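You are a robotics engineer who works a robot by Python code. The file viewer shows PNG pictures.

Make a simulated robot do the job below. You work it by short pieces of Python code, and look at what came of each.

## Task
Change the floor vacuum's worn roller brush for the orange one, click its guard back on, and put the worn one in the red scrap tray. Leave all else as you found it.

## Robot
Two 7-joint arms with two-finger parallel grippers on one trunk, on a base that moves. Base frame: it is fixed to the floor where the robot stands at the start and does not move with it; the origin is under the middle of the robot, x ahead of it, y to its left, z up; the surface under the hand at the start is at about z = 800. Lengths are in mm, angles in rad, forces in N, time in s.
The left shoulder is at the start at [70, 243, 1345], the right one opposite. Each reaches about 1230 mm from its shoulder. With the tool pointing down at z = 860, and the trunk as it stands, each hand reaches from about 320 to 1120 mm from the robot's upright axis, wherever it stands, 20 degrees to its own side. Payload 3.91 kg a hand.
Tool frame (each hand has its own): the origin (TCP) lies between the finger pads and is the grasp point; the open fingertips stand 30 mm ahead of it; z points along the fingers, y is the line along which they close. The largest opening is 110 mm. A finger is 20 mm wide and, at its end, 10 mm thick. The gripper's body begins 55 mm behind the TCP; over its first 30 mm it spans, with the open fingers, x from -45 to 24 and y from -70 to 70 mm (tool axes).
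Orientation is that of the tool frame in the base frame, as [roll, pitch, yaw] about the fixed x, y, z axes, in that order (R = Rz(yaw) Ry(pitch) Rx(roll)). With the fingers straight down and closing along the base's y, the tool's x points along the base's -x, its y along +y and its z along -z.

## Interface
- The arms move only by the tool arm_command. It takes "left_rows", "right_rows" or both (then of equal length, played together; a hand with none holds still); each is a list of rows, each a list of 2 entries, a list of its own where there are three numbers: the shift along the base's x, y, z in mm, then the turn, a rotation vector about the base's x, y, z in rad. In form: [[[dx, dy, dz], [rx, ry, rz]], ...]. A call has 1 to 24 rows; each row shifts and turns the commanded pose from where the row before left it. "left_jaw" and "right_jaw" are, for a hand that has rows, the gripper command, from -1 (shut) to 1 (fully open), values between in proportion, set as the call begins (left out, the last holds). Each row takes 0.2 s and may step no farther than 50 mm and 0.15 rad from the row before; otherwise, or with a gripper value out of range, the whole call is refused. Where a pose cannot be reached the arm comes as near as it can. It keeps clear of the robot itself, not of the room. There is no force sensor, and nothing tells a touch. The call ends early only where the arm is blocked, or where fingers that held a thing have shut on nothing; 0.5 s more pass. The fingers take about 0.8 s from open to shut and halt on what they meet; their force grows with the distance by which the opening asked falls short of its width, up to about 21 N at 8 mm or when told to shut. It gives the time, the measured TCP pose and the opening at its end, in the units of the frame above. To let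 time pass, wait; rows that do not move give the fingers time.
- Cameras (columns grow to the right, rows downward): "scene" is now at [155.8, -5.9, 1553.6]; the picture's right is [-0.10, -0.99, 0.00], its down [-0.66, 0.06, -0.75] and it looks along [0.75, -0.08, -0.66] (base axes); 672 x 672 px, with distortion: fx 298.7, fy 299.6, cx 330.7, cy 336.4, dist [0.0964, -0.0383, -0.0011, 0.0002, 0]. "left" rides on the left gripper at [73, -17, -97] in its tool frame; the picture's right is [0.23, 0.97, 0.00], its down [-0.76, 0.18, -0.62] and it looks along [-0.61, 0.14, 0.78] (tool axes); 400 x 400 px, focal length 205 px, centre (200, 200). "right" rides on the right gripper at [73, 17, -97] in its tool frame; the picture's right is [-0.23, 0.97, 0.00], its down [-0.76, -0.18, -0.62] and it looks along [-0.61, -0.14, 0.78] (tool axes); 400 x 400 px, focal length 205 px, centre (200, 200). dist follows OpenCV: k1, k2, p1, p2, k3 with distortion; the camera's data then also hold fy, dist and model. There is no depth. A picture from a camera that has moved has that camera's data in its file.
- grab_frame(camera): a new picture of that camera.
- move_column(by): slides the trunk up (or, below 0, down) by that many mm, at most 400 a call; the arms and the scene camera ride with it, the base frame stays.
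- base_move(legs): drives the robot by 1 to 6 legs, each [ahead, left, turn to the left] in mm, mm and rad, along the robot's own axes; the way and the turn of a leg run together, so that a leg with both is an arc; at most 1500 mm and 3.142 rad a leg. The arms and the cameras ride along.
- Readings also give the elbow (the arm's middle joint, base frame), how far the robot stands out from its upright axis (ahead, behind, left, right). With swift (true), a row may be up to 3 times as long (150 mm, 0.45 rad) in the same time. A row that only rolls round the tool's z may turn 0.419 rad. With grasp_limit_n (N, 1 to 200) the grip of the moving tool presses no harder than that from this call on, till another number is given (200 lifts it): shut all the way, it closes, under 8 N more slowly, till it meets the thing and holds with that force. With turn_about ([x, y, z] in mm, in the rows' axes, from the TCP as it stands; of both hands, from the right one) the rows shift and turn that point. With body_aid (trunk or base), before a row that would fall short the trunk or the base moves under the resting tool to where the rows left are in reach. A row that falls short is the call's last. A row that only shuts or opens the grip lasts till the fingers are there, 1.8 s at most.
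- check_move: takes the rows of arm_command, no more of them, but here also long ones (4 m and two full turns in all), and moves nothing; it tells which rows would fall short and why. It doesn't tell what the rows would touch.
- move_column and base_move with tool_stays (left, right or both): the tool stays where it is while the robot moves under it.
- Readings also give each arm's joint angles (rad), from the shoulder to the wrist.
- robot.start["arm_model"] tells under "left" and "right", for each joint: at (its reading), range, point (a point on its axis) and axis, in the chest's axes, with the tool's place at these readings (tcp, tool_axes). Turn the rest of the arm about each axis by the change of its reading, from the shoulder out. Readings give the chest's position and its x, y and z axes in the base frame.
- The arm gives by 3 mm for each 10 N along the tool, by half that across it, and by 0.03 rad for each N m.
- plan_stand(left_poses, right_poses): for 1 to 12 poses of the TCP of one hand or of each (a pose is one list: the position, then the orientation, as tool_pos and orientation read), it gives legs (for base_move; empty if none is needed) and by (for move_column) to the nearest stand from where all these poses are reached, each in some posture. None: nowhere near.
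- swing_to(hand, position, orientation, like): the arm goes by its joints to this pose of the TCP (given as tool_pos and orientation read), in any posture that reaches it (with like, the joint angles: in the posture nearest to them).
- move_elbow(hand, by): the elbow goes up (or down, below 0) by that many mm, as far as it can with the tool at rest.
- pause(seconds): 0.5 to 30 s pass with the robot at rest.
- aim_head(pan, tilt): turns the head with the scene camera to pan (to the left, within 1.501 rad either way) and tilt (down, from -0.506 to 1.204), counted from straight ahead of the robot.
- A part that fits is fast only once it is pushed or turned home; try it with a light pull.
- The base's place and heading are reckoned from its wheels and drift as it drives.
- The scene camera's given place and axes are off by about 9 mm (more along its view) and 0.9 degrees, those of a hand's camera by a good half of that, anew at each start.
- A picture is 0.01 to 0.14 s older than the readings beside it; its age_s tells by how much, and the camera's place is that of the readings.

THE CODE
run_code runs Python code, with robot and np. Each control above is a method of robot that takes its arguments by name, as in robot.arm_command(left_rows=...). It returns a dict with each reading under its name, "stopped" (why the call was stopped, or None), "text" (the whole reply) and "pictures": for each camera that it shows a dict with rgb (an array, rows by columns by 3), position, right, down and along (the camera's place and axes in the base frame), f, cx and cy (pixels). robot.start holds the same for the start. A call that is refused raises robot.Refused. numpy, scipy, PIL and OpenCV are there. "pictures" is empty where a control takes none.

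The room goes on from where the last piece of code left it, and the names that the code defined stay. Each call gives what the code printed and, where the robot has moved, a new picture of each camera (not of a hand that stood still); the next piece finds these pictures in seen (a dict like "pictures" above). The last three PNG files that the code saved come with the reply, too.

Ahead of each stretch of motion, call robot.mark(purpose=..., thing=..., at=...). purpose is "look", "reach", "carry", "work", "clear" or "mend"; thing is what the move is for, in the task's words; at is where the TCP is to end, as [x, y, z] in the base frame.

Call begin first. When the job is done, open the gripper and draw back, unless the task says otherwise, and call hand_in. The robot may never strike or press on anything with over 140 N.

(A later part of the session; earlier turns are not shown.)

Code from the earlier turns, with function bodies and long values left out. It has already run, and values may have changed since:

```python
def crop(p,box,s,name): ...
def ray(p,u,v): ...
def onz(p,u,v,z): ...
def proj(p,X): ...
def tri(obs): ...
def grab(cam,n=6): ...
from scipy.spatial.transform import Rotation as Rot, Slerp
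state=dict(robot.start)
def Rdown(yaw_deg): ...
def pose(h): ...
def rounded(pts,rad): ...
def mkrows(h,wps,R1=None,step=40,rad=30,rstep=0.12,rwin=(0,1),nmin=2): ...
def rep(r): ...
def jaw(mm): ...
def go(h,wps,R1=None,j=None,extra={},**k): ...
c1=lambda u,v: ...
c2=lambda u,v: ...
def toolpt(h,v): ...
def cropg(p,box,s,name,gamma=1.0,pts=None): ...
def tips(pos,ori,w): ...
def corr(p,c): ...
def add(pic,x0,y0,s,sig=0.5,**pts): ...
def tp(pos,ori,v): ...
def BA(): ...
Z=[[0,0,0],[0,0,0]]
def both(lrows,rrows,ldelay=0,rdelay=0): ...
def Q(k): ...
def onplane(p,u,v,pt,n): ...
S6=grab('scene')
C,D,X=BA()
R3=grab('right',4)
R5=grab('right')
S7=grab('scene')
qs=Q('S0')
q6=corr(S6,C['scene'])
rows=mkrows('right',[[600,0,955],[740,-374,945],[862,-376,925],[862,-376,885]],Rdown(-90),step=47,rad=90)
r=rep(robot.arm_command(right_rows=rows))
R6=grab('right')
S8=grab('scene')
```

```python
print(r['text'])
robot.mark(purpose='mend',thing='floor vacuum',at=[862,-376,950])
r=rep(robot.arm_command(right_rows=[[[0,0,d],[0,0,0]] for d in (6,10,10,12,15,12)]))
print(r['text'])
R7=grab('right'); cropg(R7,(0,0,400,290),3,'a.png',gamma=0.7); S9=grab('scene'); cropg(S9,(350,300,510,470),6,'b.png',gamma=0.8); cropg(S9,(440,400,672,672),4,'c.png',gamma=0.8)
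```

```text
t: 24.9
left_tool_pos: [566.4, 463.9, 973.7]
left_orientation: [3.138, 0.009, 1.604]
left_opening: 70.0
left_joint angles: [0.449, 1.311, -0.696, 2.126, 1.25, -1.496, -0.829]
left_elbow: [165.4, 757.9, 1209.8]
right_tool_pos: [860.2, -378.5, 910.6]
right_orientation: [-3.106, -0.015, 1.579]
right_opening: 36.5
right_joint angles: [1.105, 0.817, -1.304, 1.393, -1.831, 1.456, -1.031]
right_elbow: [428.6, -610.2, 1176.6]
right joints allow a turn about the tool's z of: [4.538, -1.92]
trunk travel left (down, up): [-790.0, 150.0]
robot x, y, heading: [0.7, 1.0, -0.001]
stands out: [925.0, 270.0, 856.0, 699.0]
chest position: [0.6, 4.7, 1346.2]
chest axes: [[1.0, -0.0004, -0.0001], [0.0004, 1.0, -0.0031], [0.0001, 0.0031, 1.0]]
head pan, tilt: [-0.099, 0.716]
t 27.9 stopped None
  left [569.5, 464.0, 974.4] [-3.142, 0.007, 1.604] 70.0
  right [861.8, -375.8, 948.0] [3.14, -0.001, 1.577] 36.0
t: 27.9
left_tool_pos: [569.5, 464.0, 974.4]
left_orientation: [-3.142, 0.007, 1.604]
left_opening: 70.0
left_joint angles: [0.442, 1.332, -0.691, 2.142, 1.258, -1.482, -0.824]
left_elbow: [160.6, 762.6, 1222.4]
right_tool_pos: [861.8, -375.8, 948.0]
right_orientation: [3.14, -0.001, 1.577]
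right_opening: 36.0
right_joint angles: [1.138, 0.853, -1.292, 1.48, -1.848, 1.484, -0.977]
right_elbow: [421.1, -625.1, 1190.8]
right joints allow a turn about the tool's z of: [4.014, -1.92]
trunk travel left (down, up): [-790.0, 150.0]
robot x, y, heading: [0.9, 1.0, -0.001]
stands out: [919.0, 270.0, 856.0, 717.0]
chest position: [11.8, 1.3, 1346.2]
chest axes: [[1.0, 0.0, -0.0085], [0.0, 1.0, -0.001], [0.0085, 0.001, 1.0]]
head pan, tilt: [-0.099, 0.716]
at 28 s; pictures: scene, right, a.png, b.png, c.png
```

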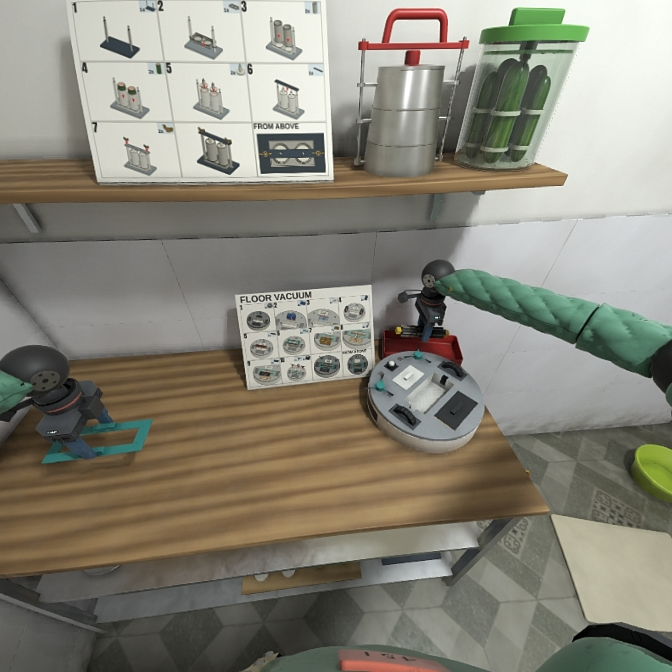

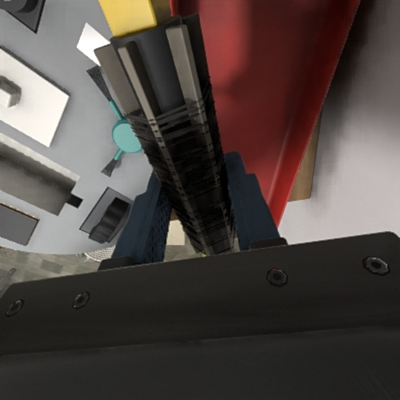

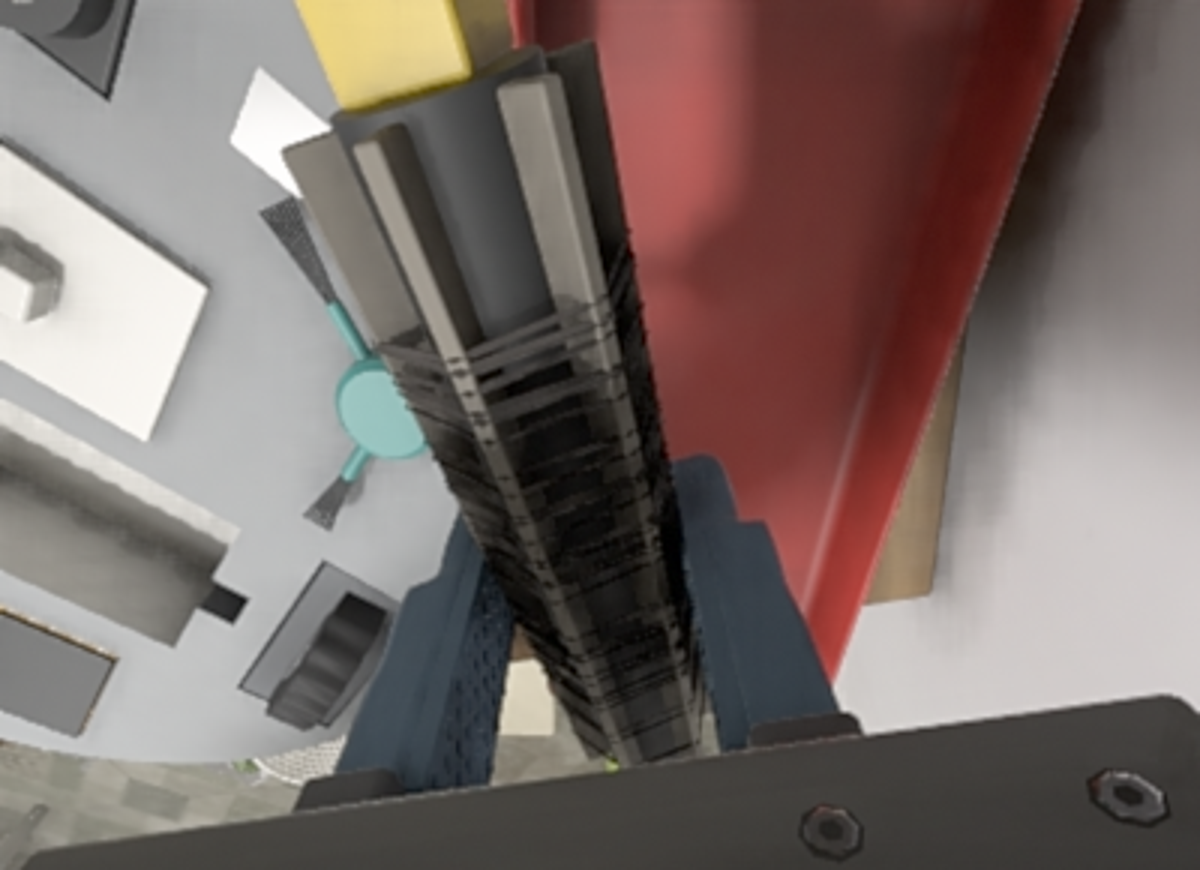

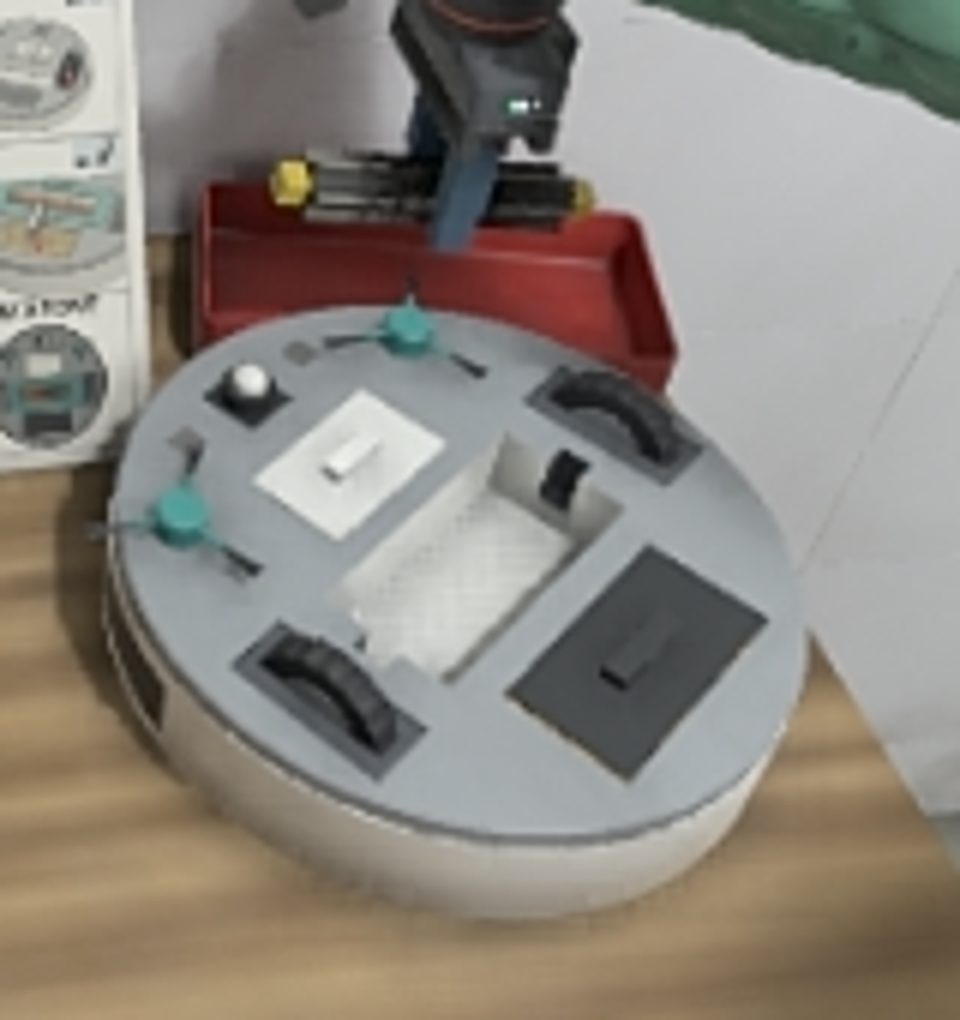

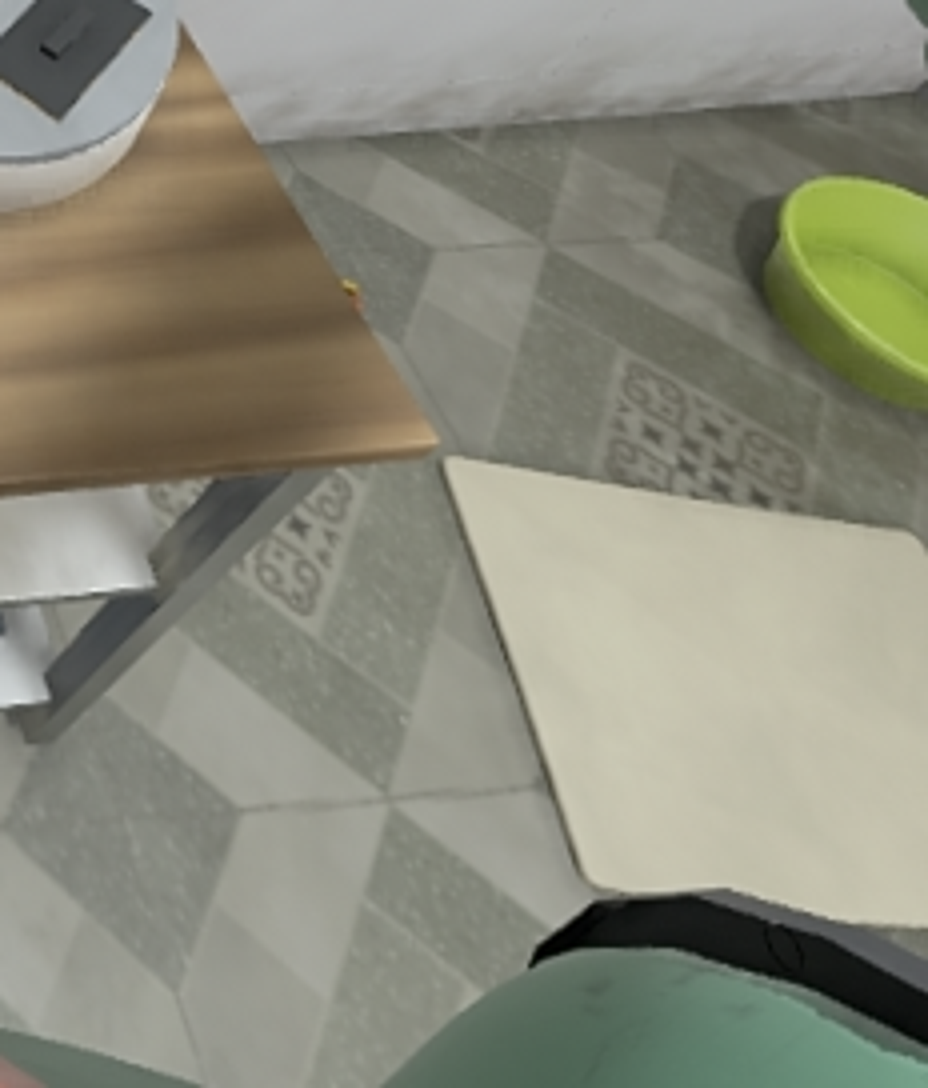

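```python
q9=corr(S9,C['scene']); q7=corr(R7,C['right'])
def fit2d(A,B):
    A=np.array(A)[:,:2];B=np.array(B)[:,:2];a=A-A.mean(0);b=B-B.mean(0)
    th=np.arctan2((a[:,0]*b[:,1]-a[:,1]*b[:,0]).sum(),(a*b).sum()); M=np.array([[np.cos(th),-np.sin(th)],[np.sin(th),np.cos(th)]])
    t=B.mean(0)-M@A.mean(0); return th,M,t,np.linalg.norm(A@M.T+t-B,axis=1)
X0={k:v.copy() for k,v in X.items()}; BAY=np.array([568.4,208.6])
def vacpose(q,x0,y0,s,**pts):
    B=[onz(q,x0+u/s,y0+v/s,X0[k][2]) for k,(u,v) in pts.items()]
    th,M,t,e=fit2d([X0[k] for k in pts],B); print('turn',np.degrees(th).round(2),'bay',M@BAY+t,'err',e); return th,M,t
vacpose(q9,350,300,6,wh1=(337,541),wh2=(446,443),wh3=(361,390),wh4=(254,483),dk1=(505,692),dk2=(651,545),dk4=(769,621),dk3=(628,779),b_nl=(446,684),b_nr=(622,509),wl_fo=(233,665),wl_no=(379,779))
vacpose(q7,0,0,3,wh3=(208,288),wh2=(146,441),b_nr=(175,647),dk2=(116,659),dk4=(78,735),wr_ni=(237,687))
print('tray rim', [onz(q9,350+u/6,300+v/6,839) for u,v in [(203,186),(632,214),(678,358),(200,310)]])
print('tray far rim R', [onz(q7,u/3,v/3,839) for u,v in [(1083,0),(836,680)]])
print('table back edge', [onz(q7,u/3,v/3,800) for u,v in [(966,320),(932,596),(865,604)]])
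print('vac rim',[onz(q9,350+u/6,300+v/6,868) for u,v in [(400,305),(520,322),(650,385),(808,620),(500,840),(115,500),(200,350)]])
print('floor tray',[onz(q9,440+u/4,400+v/4,10) for u,v in [(441,455),(915,530),(587,888)]],'brush end',onz(q9,440+350/4,400+288/4,18),'basin',onz(q9,440+790/4,400+330/4,0))
print('table corner',onz(q9,440+438/4,400+440/4,800),'leg',onz(q9,440+42/4,400+742/4,0))
print('wheel top',tri([(q9,350+610/6,300+378/6),(q7,305/3,665/3)]))
cropg(S9,(225,275,395,400),6,'a.png')
```

```text
turn 35.41 bay [ 672.1 -341.3] err [0.5 1.1 1.8 2.6 0.7 1.5 1.7 1.6 2.4 3.6 3.  2.7]
turn 36.09 bay [ 671.3 -339.5] err [2.8 1.7 1.5 0.2 2.9 0.4]
tray rim [array([ 988.3, -286.9,  839. ]), array([ 934.5, -535.5,  839. ]), array([ 815.1, -510.4,  839. ]), array([ 879.4, -259.3,  839. ])]
tray far rim R [array([ 989.6, -308.9,  839. ]), array([ 937.6, -524.5,  839. ])]
table back edge [array([ 992.3, -389.9,  800. ]), array([ 994.1, -518.9,  800. ]), array([ 962.7, -517. ,  800. ])]
vac rim [array([ 842.6, -359.1,  868. ]), array([ 823. , -418.8,  868. ]), array([ 770.9, -467.6,  868. ]), array([ 622. , -475.2,  868. ]), array([ 528. , -297.6,  868. ]), array([ 721.4, -175.8,  868. ]), array([ 819.6, -242. ,  868. ])]
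floor tray [array([  601.8, -1046. ,    10. ]), array([  481.7, -1505.9,    10. ]), array([ 247.3, -948.2,   10. ])] brush end [  785.5 -1053.2    18. ] basin [  699.9 -1557.8     0. ]
table corner [ 379.5 -520.   800. ] leg [ 397.  -499.1    0. ]
wheel top (array([ 751.8, -426.9,  892.8]), [5.6, 5.6])
at 28 s; pictures: a.png
```

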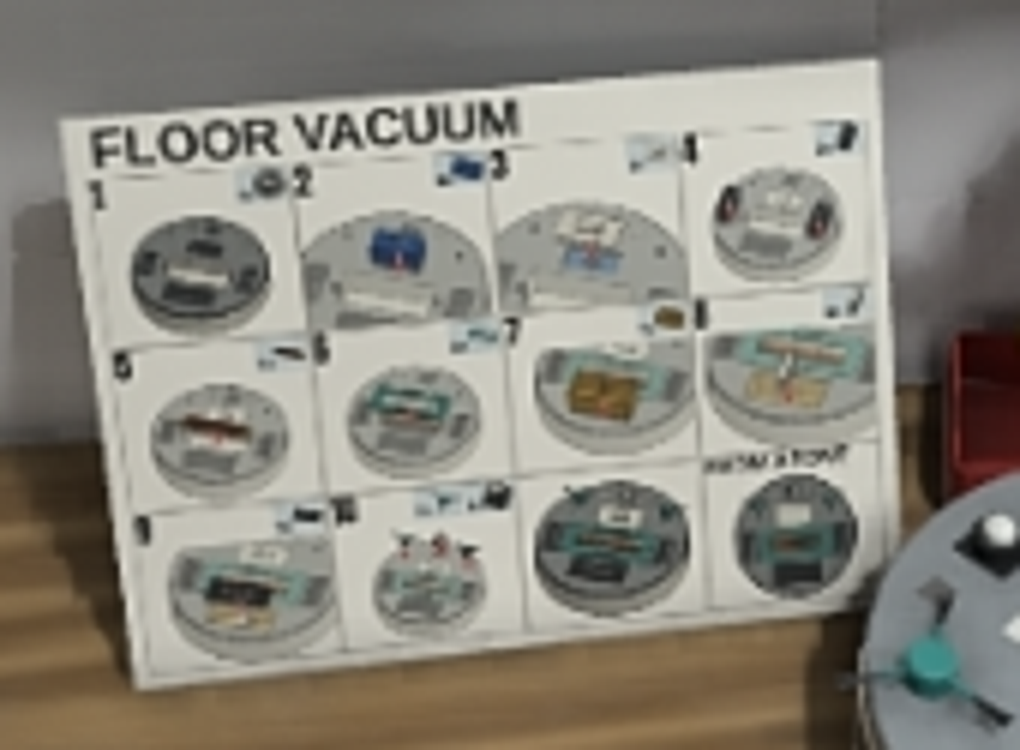

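```python
p,R=pose('right')
for u,v in [(290,183),(583,197)]: print(onplane(q9,350+u/6,300+v/6,p,np.array([1,0,0.])))
print('tip',onplane(q9,350+450/6,300+250/6,p-[23,0,0],np.array([1,0,0.])))
print('core end',[onplane(q7,u/3,v/3,p+[s*11.5,0,0],np.array([1,0,0.])) for (u,v),s in (((332,115),-1),((543,47),1))])
print('far',onplane(q7,650/3,755/3,p,np.array([1,0,0.])))
# wheel height from earlier pictures
print(tri([(Q('L1'),660/3,236/3),(Q('S0'),145+205/6,370+450/6)]))
print('wheel',[onplane(Q('R1'),100+u/5,v/5,[570,100,0],np.array([0,1.,0])) for u,v in [(590,1135)]],[onplane(Q('R1'),100+u/5,v/5,[570,78,0],np.array([0,1.,0])) for u,v in [(600,1175)]])
```

```text
[ 861.8 -291.7  945.7]
[ 861.8 -455.6  920.9]
tip [ 838.8 -377.1  910.4]
core end [array([ 850.3, -298.5,  953.7]), array([ 873.3, -298.5,  958. ])]
far [ 861.8 -432.5  936.5]
(array([566.4, 320.3, 886. ]), [2.3, 2.3])
wheel [array([571. , 100. , 897.5])] [array([570.9,  78. , 890.8])]
at 28 s; pictures: none, as the robot has not moved
```

```python
Rt=Rot.from_euler('z',np.radians(-12.5))*Rot.from_euler('x',np.radians(-8.5))*Rdown(-90)
robot.mark(purpose='carry',thing='worn roller brush',at=[897,-396,839])
r=go('right',[[897,-396,935],[897,-396,862]],Rt,step=18,rad=20,rwin=(0,0.7))
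R8=grab('right',4); cropg(R8,(0,0,400,290),3,'a.png',gamma=0.7); S10=grab('scene',4); cropg(S10,(360,280,500,400),7,'b.png',gamma=0.8)
```

```text
t 30.1 stopped None
  left [569.2, 464.0, 974.4] [3.14, 0.007, 1.604] 70.0
  right [896.5, -396.7, 860.9] [-3.14, 0.148, 1.348] 36.0
at 30 s; pictures: scene, right, a.png, b.png
```

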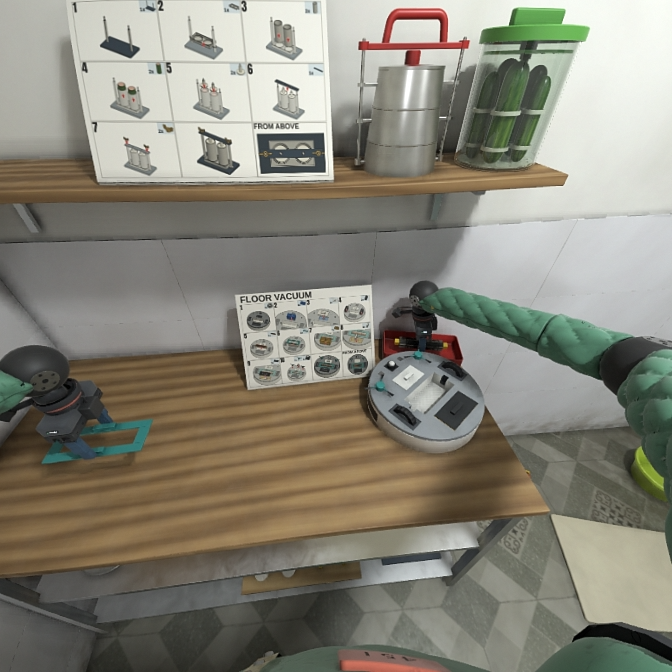

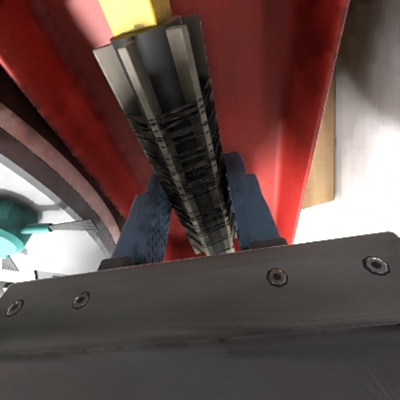

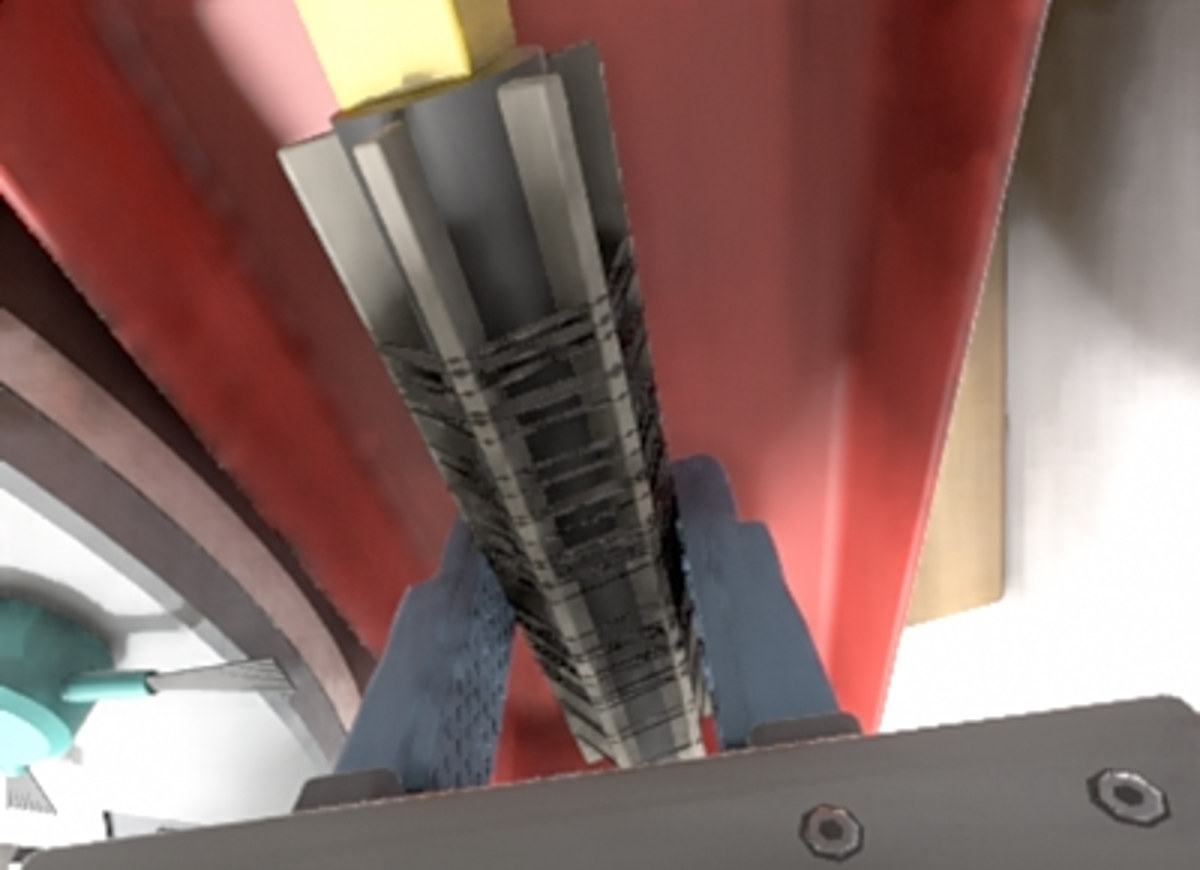

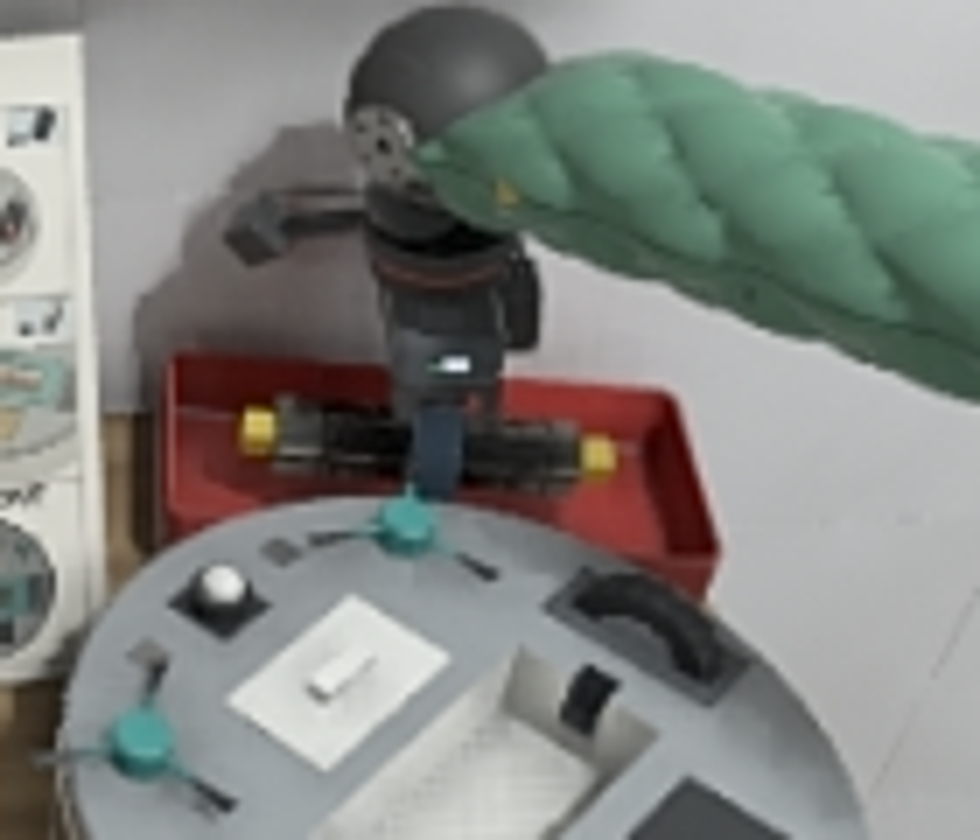

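```python
r=go('right',[[899,-397,839]],step=8)
robot.mark(purpose='clear',thing='worn roller brush',at=[899,-397,960])
r=rep(robot.arm_command(right_rows=[Z],right_jaw=jaw(52)))
r=go('right',[[899,-390,900],[890,-385,975],[635.5,-293,975],[635.5,-293,945]],Rdown(-52.5),step=40,rad=35,rwin=(0.2,0.95))
R9=grab('right'); cropg(R9,(0,0,400,290),3,'a.png',gamma=0.8); S11=grab('scene',4); cropg(S11,(350,300,510,470),6,'b.png',gamma=0.8)
```

```text
t 31.4 stopped None
  left [569.3, 463.9, 974.2] [3.14, 0.007, 1.604] 70.0
  right [901.3, -396.0, 840.1] [-3.14, 0.148, 1.348] 36.0
t 31.9 stopped None
  left [569.3, 464.0, 974.2] [3.14, 0.007, 1.604] 70.0
  right [901.3, -395.9, 839.8] [-3.14, 0.15, 1.349] 52.2
t 35.0 stopped None
  left [569.4, 463.8, 974.2] [3.14, 0.007, 1.604] 70.0
  right [632.0, -292.6, 943.9] [3.14, -0.003, 2.226] 52.2
at 35 s; pictures: scene, right, a.png, b.png
```

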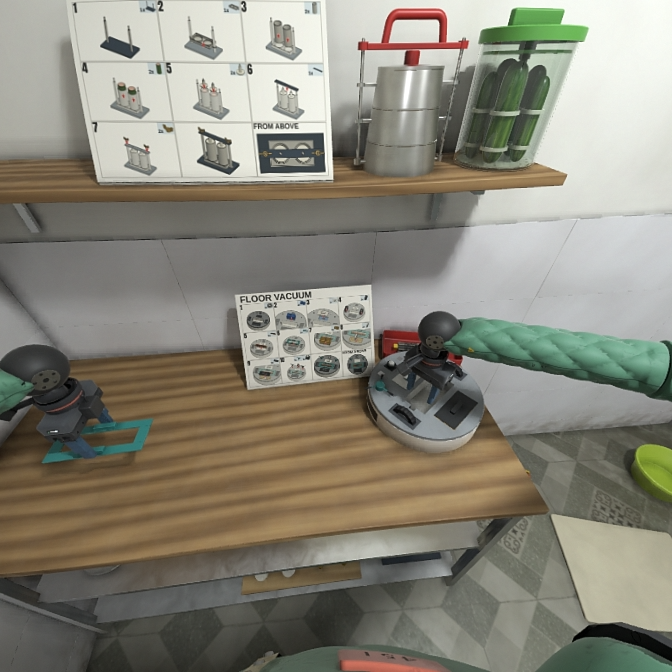

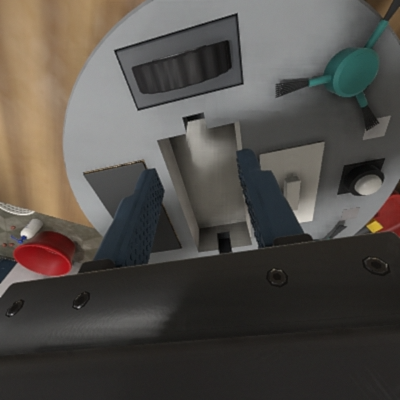

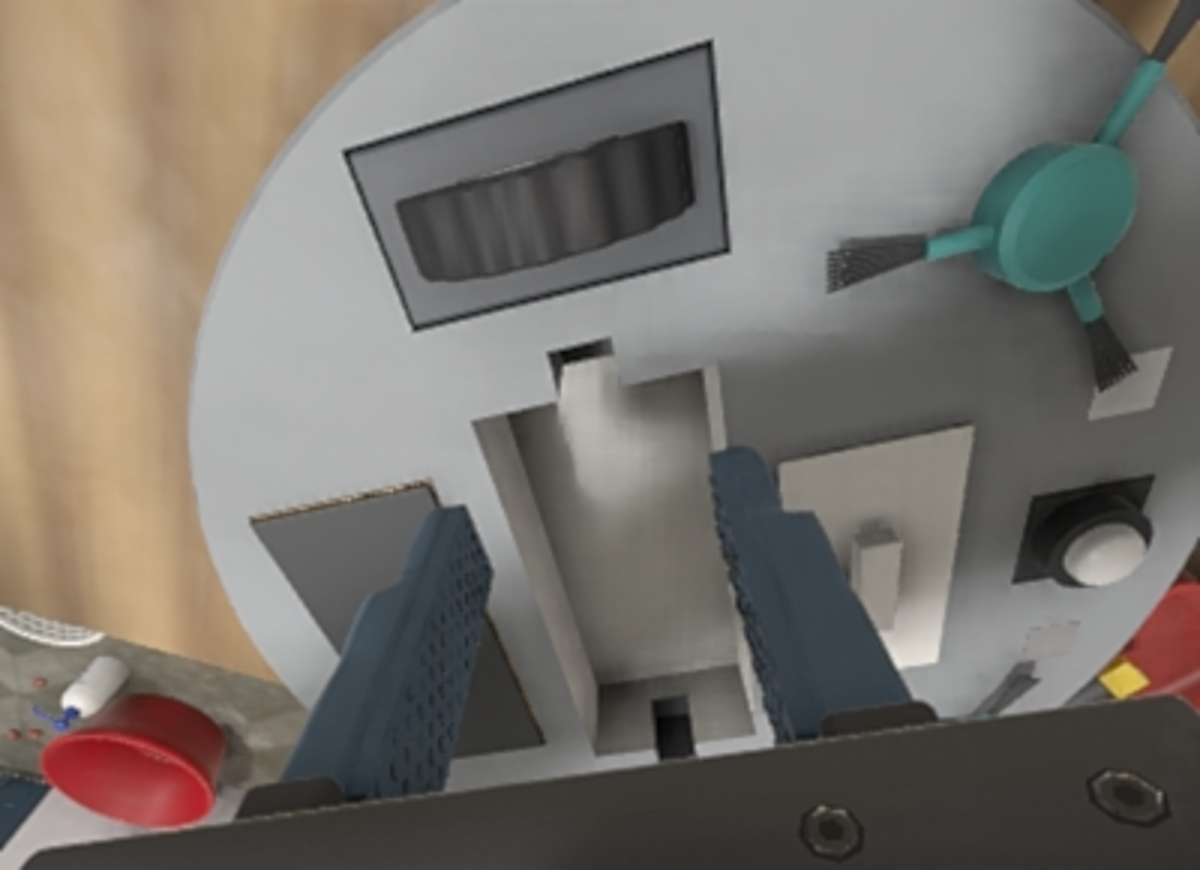

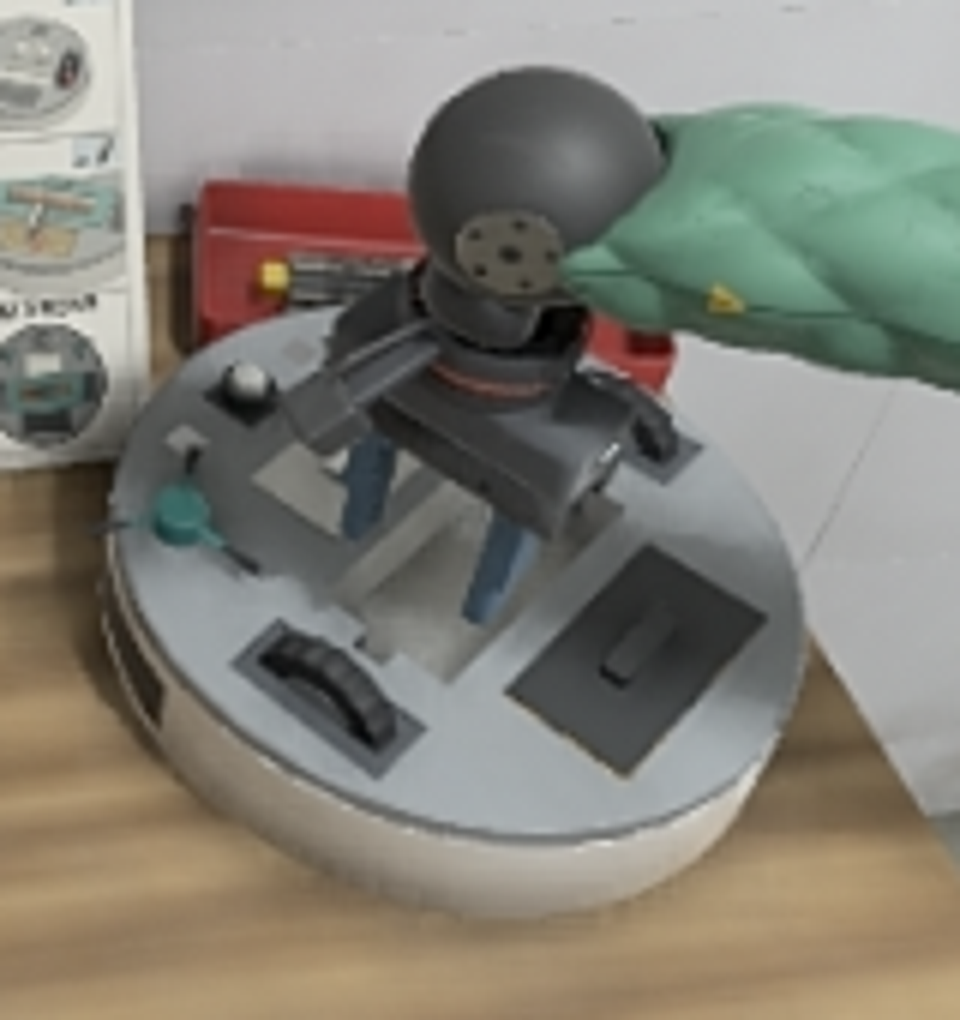

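```python
th,M,t=vacpose(corr(R9,C['right']),0,0,3,b_nl=(471,421),b_fl=(717,362),b_nr=(594,757),wl_no=(343,152),wl_fo=(712,40),wl_fi=(730,252),wl_ni=(414,330),dk1=(429,485),dk3=(250,521),dk2=(545,745),wh1=(778,465),wh4=(974,426),wh3=(938,662))
cen=M@BAY+t; hd=np.degrees(th)+91.8; u=np.array([np.cos(np.radians(hd)),np.sin(np.radians(hd))])
tg=np.r_[cen+59*u,880]; print(tg,hd)
print('table left',onz(q9,0,447,800),onz(q9,65,358,800))
robot.mark(purpose='mend',thing='floor vacuum',at=tg.tolist())
a=both(mkrows('left',[[569,520,930],[569,520,845]],step=22),mkrows('right',[[tg[0],tg[1],925],tg],Rdown(hd-180),step=10,rad=10))
r=rep(robot.arm_command(**a,right_jaw=jaw(34)))
R10=grab('right',4); cropg(R10,(0,0,400,290),3,'a.png',gamma=0.8); L8=grab('left',4); cropg(L8,(50,0,400,290),3,'b.png'); S12=grab('scene',4); cropg(S12,(20,400,180,520),6,'c.png')
```

```text
turn 35.33 bay [ 670.3 -342.1] err [0.1 1.2 0.2 0.5 0.5 0.5 0.6 0.9 0.7 0.6 0.4 1.  1.4]
[ 634.7 -295.   880. ] 127.13262840150159
table left [674.4 818.8 800. ] [1007.4  833.   800. ]
t 36.8 stopped stopped in row 8 (left hand): the arm was blocked; the commanded pose is now the measured one
  left [569.3, 522.4, 906.4] [-3.14, 0.006, 1.607] 70.0
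  right [636.3, -295.4, 898.9] [-3.141, -0.008, 2.226] 34.1
t: 36.8
left_tool_pos: [569.3, 522.4, 906.4]
left_orientation: [-3.14, 0.006, 1.607]
left_opening: 70.0
left_joint angles: [0.353, 1.363, -0.724, 2.021, 1.229, -1.33, -0.937]
left_elbow: [144.4, 767.5, 1226.1]
right_tool_pos: [636.3, -295.4, 898.9]
right_orientation: [-3.141, -0.008, 2.226]
right_opening: 34.1
right_joint angles: [1.016, 1.037, -1.408, 2.021, -1.962, 1.401, -1.232]
right_elbow: [334.3, -689.3, 1190.6]
left joints allow a turn about the tool's z of: [2.094, -4.363]
right joints allow a turn about the tool's z of: [4.363, -1.745]
trunk travel left (down, up): [-790.0, 150.0]
robot x, y, heading: [0.9, 1.1, -0.001]
stands out: [697.0, 270.0, 856.0, 776.0]
chest position: [9.0, -0.8, 1345.2]
chest axes: [[1.0, 0.0003, -0.0067], [-0.0003, 1.0, 0.0004], [0.0067, -0.0004, 1.0]]
head pan, tilt: [-0.099, 0.716]
stopped in row 8 (left hand): the arm was blocked; the commanded pose is now the measured one
at 37 s; pictures: scene, right, left, a.png, b.png, c.png
```

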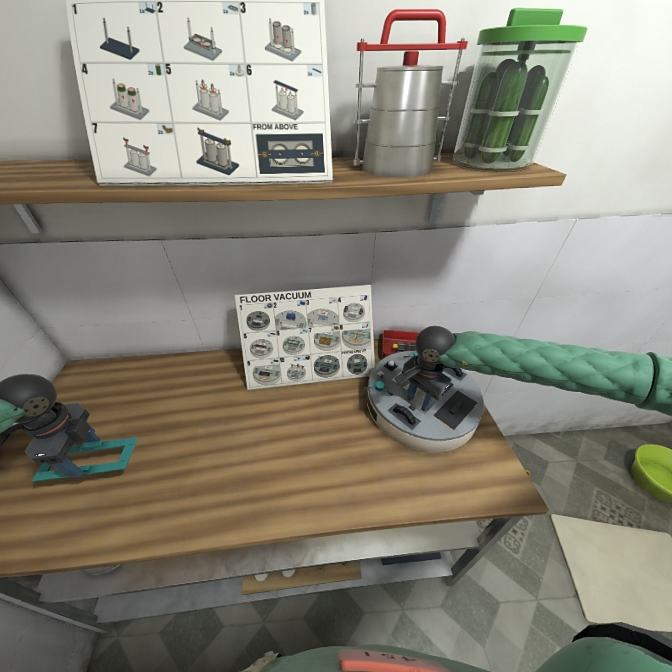

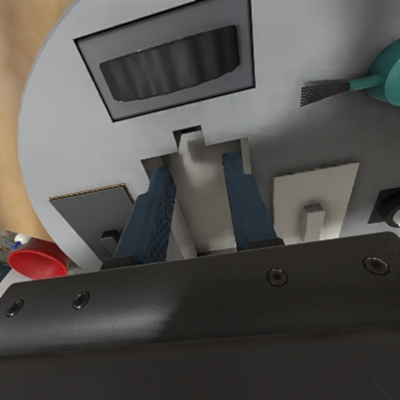

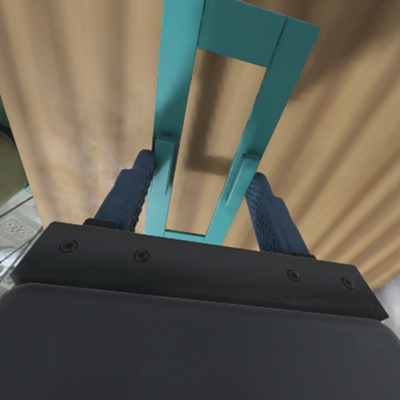

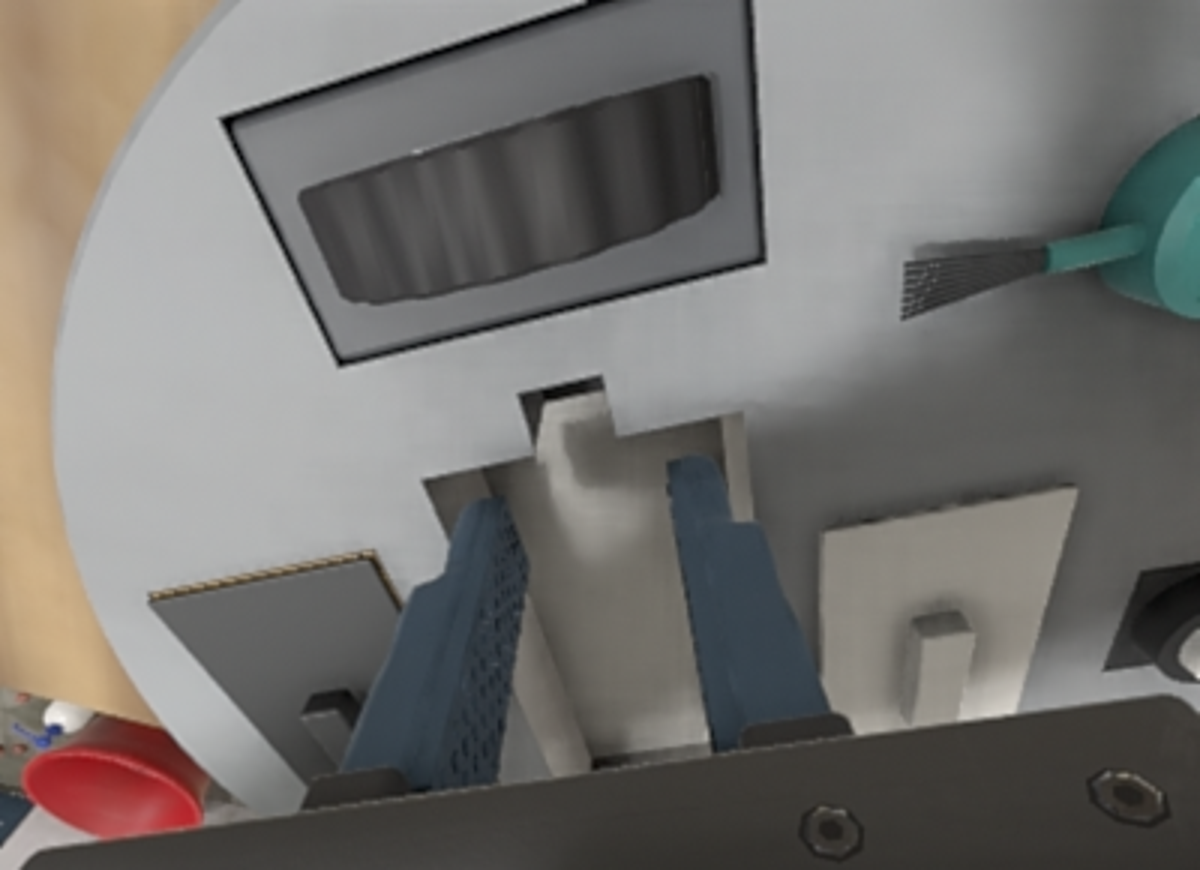

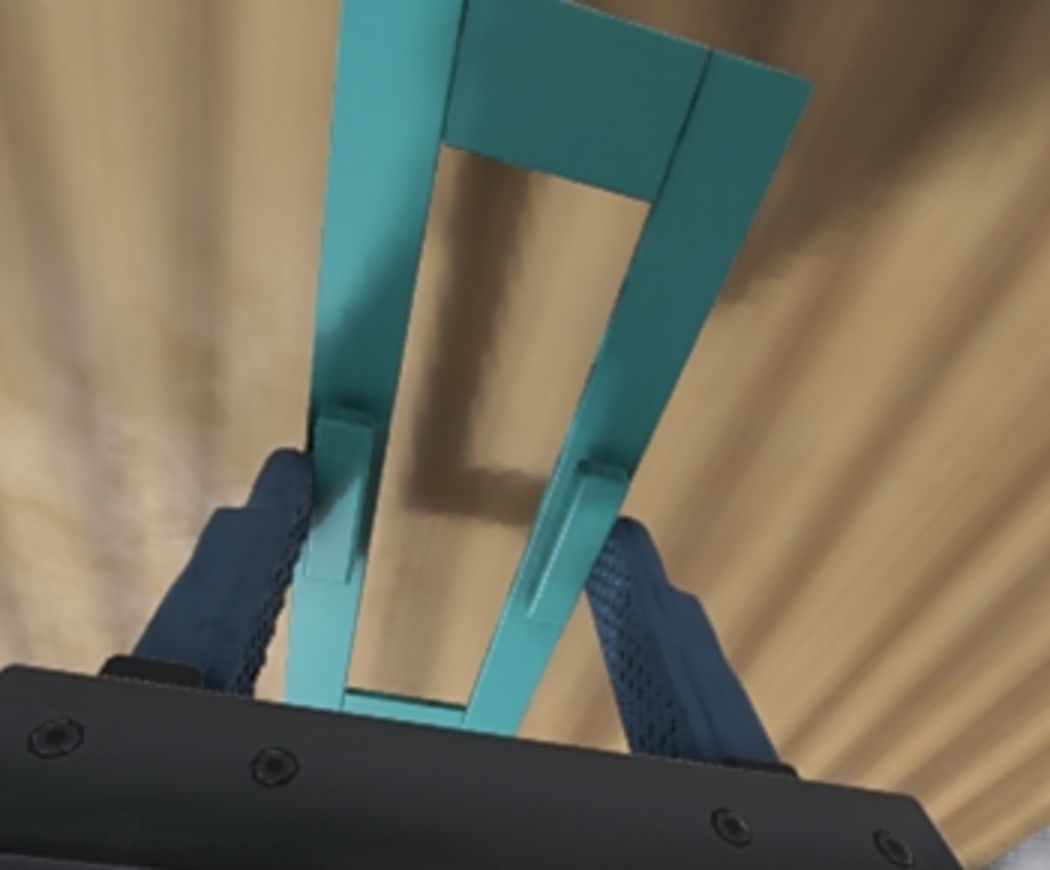

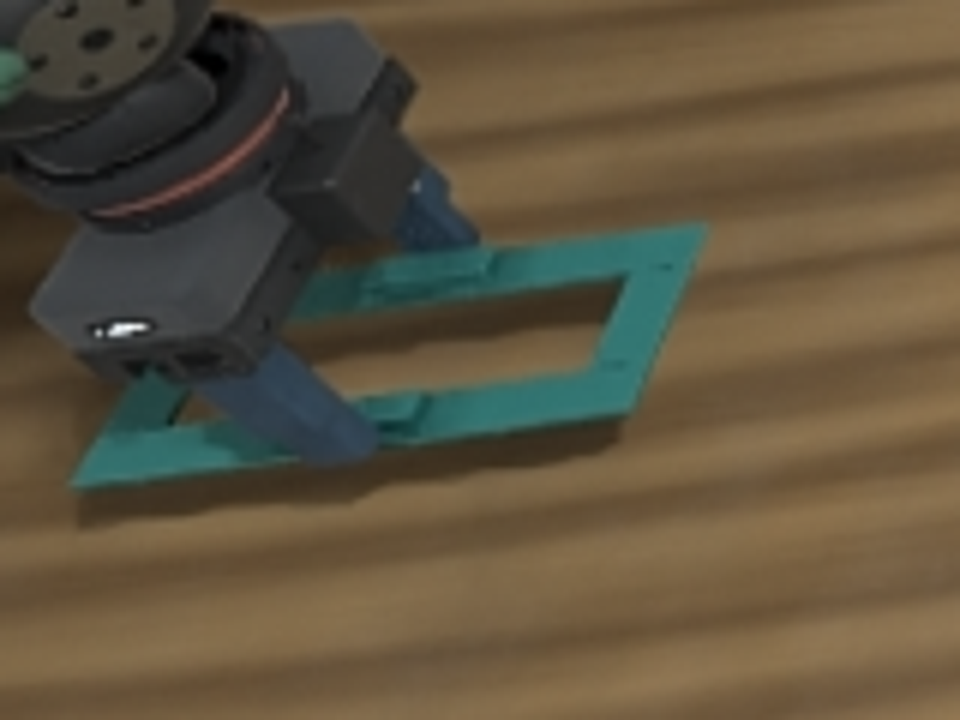

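```python
robot.mark(purpose='mend',thing='brush guard',at=state['left_tool_pos'])
r=rep(robot.move_elbow(hand='left',by=-200)); print(r['text'])
```

```text
t 37.8 stopped stopped (left hand): the arm was blocked; the commanded pose is now the measured one
  left [568.4, 520.9, 907.7] [-3.142, 0.009, 1.603] 70.0
  right [638.1, -295.9, 900.1] [-3.141, -0.008, 2.225] 34.1
t: 37.8
left_tool_pos: [568.4, 520.9, 907.7]
left_orientation: [-3.142, 0.009, 1.603]
left_opening: 70.0
left_joint angles: [0.262, 1.34, -0.613, 2.025, 1.215, -1.361, -0.948]
left_elbow: [138.5, 763.4, 1212.2]
left hand out of reach, approached as far as the arm can: row 1
right_tool_pos: [638.1, -295.9, 900.1]
right_orientation: [-3.141, -0.008, 2.225]
right_opening: 34.1
right_joint angles: [1.016, 1.037, -1.408, 2.023, -1.962, 1.401, -1.23]
right_elbow: [334.3, -689.3, 1190.6]
trunk travel left (down, up): [-791.0, 149.0]
robot x, y, heading: [0.9, 1.0, -0.001]
stands out: [698.0, 270.0, 856.0, 776.0]
chest position: [10.2, 0.8, 1345.4]
chest axes: [[1.0, 0.0, -0.0071], [0.0, 1.0, -0.0006], [0.0071, 0.0006, 1.0]]
head pan, tilt: [-0.099, 0.716]
stopped (left hand): the arm was blocked; the commanded pose is now the measured one
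t: 37.8
left_tool_pos: [568.4, 520.9, 907.7]
left_orientation: [-3.142, 0.009, 1.603]
left_opening: 70.0
left_joint angles: [0.262, 1.34, -0.613, 2.025, 1.215, -1.361, -0.948]
left_elbow: [138.5, 763.4, 1212.2]
left hand out of reach, approached as far as the arm can: row 1
right_tool_pos: [638.1, -295.9, 900.1]
right_orientation: [-3.141, -0.008, 2.225]
right_opening: 34.1
right_joint angles: [1.016, 1.037, -1.408, 2.023, -1.962, 1.401, -1.23]
right_elbow: [334.3, -689.3, 1190.6]
trunk travel left (down, up): [-791.0, 149.0]
robot x, y, heading: [0.9, 1.0, -0.001]
stands out: [698.0, 270.0, 856.0, 776.0]
chest position: [10.2, 0.8, 1345.4]
chest axes: [[1.0, 0.0, -0.0071], [0.0, 1.0, -0.0006], [0.0071, 0.0006, 1.0]]
head pan, tilt: [-0.099, 0.716]
stopped (left hand): the arm was blocked; the commanded pose is now the measured one
at 38 s; pictures: scene
```

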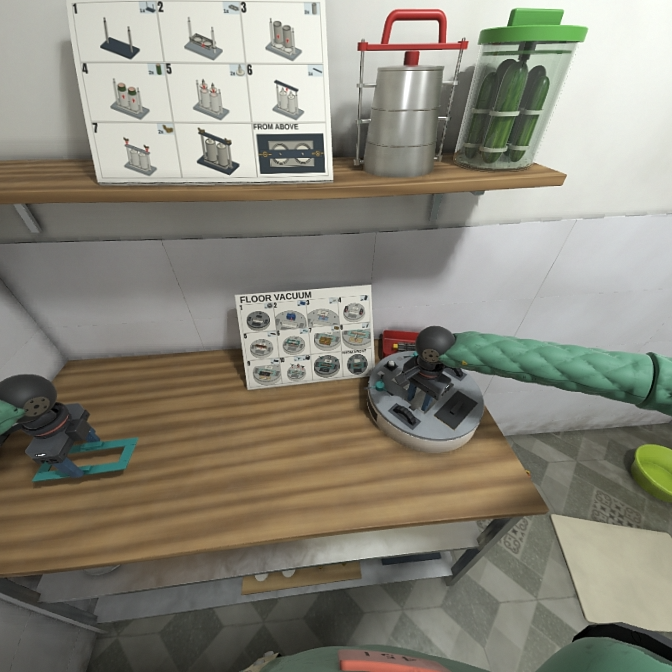

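```python
robot.mark(purpose='mend',thing='brush guard',at=[730,475,845])
a=both(mkrows('left',[[630,480,905],[730,475,890],[730,475,848]],step=28),mkrows('right',[[tg[0],tg[1],897],tg],Rdown(hd-180),step=6,rad=3))
r=rep(robot.arm_command(**a)); print(r['left_elbow'],r['stands out'])
R10=grab('right',4); cropg(R10,(0,0,400,290),3,'a.png',gamma=0.8); L9=grab('left',4); cropg(L9,(50,0,400,290),3,'b.png'); S12=grab('scene',4); cropg(S12,(60,330,220,450),6,'c.png')
```

```text
t 40.3 stopped None
  left [732.6, 475.1, 847.6] [3.141, 0.005, 1.605] 70.0
  right [630.7, -293.5, 879.4] [3.137, 0.0, 2.217] 34.1
[264.2, 670.6, 1074.3] [789.0, 270.0, 768.0, 774.0]
at 40 s; pictures: scene, right, left, a.png, b.png, c.png
```

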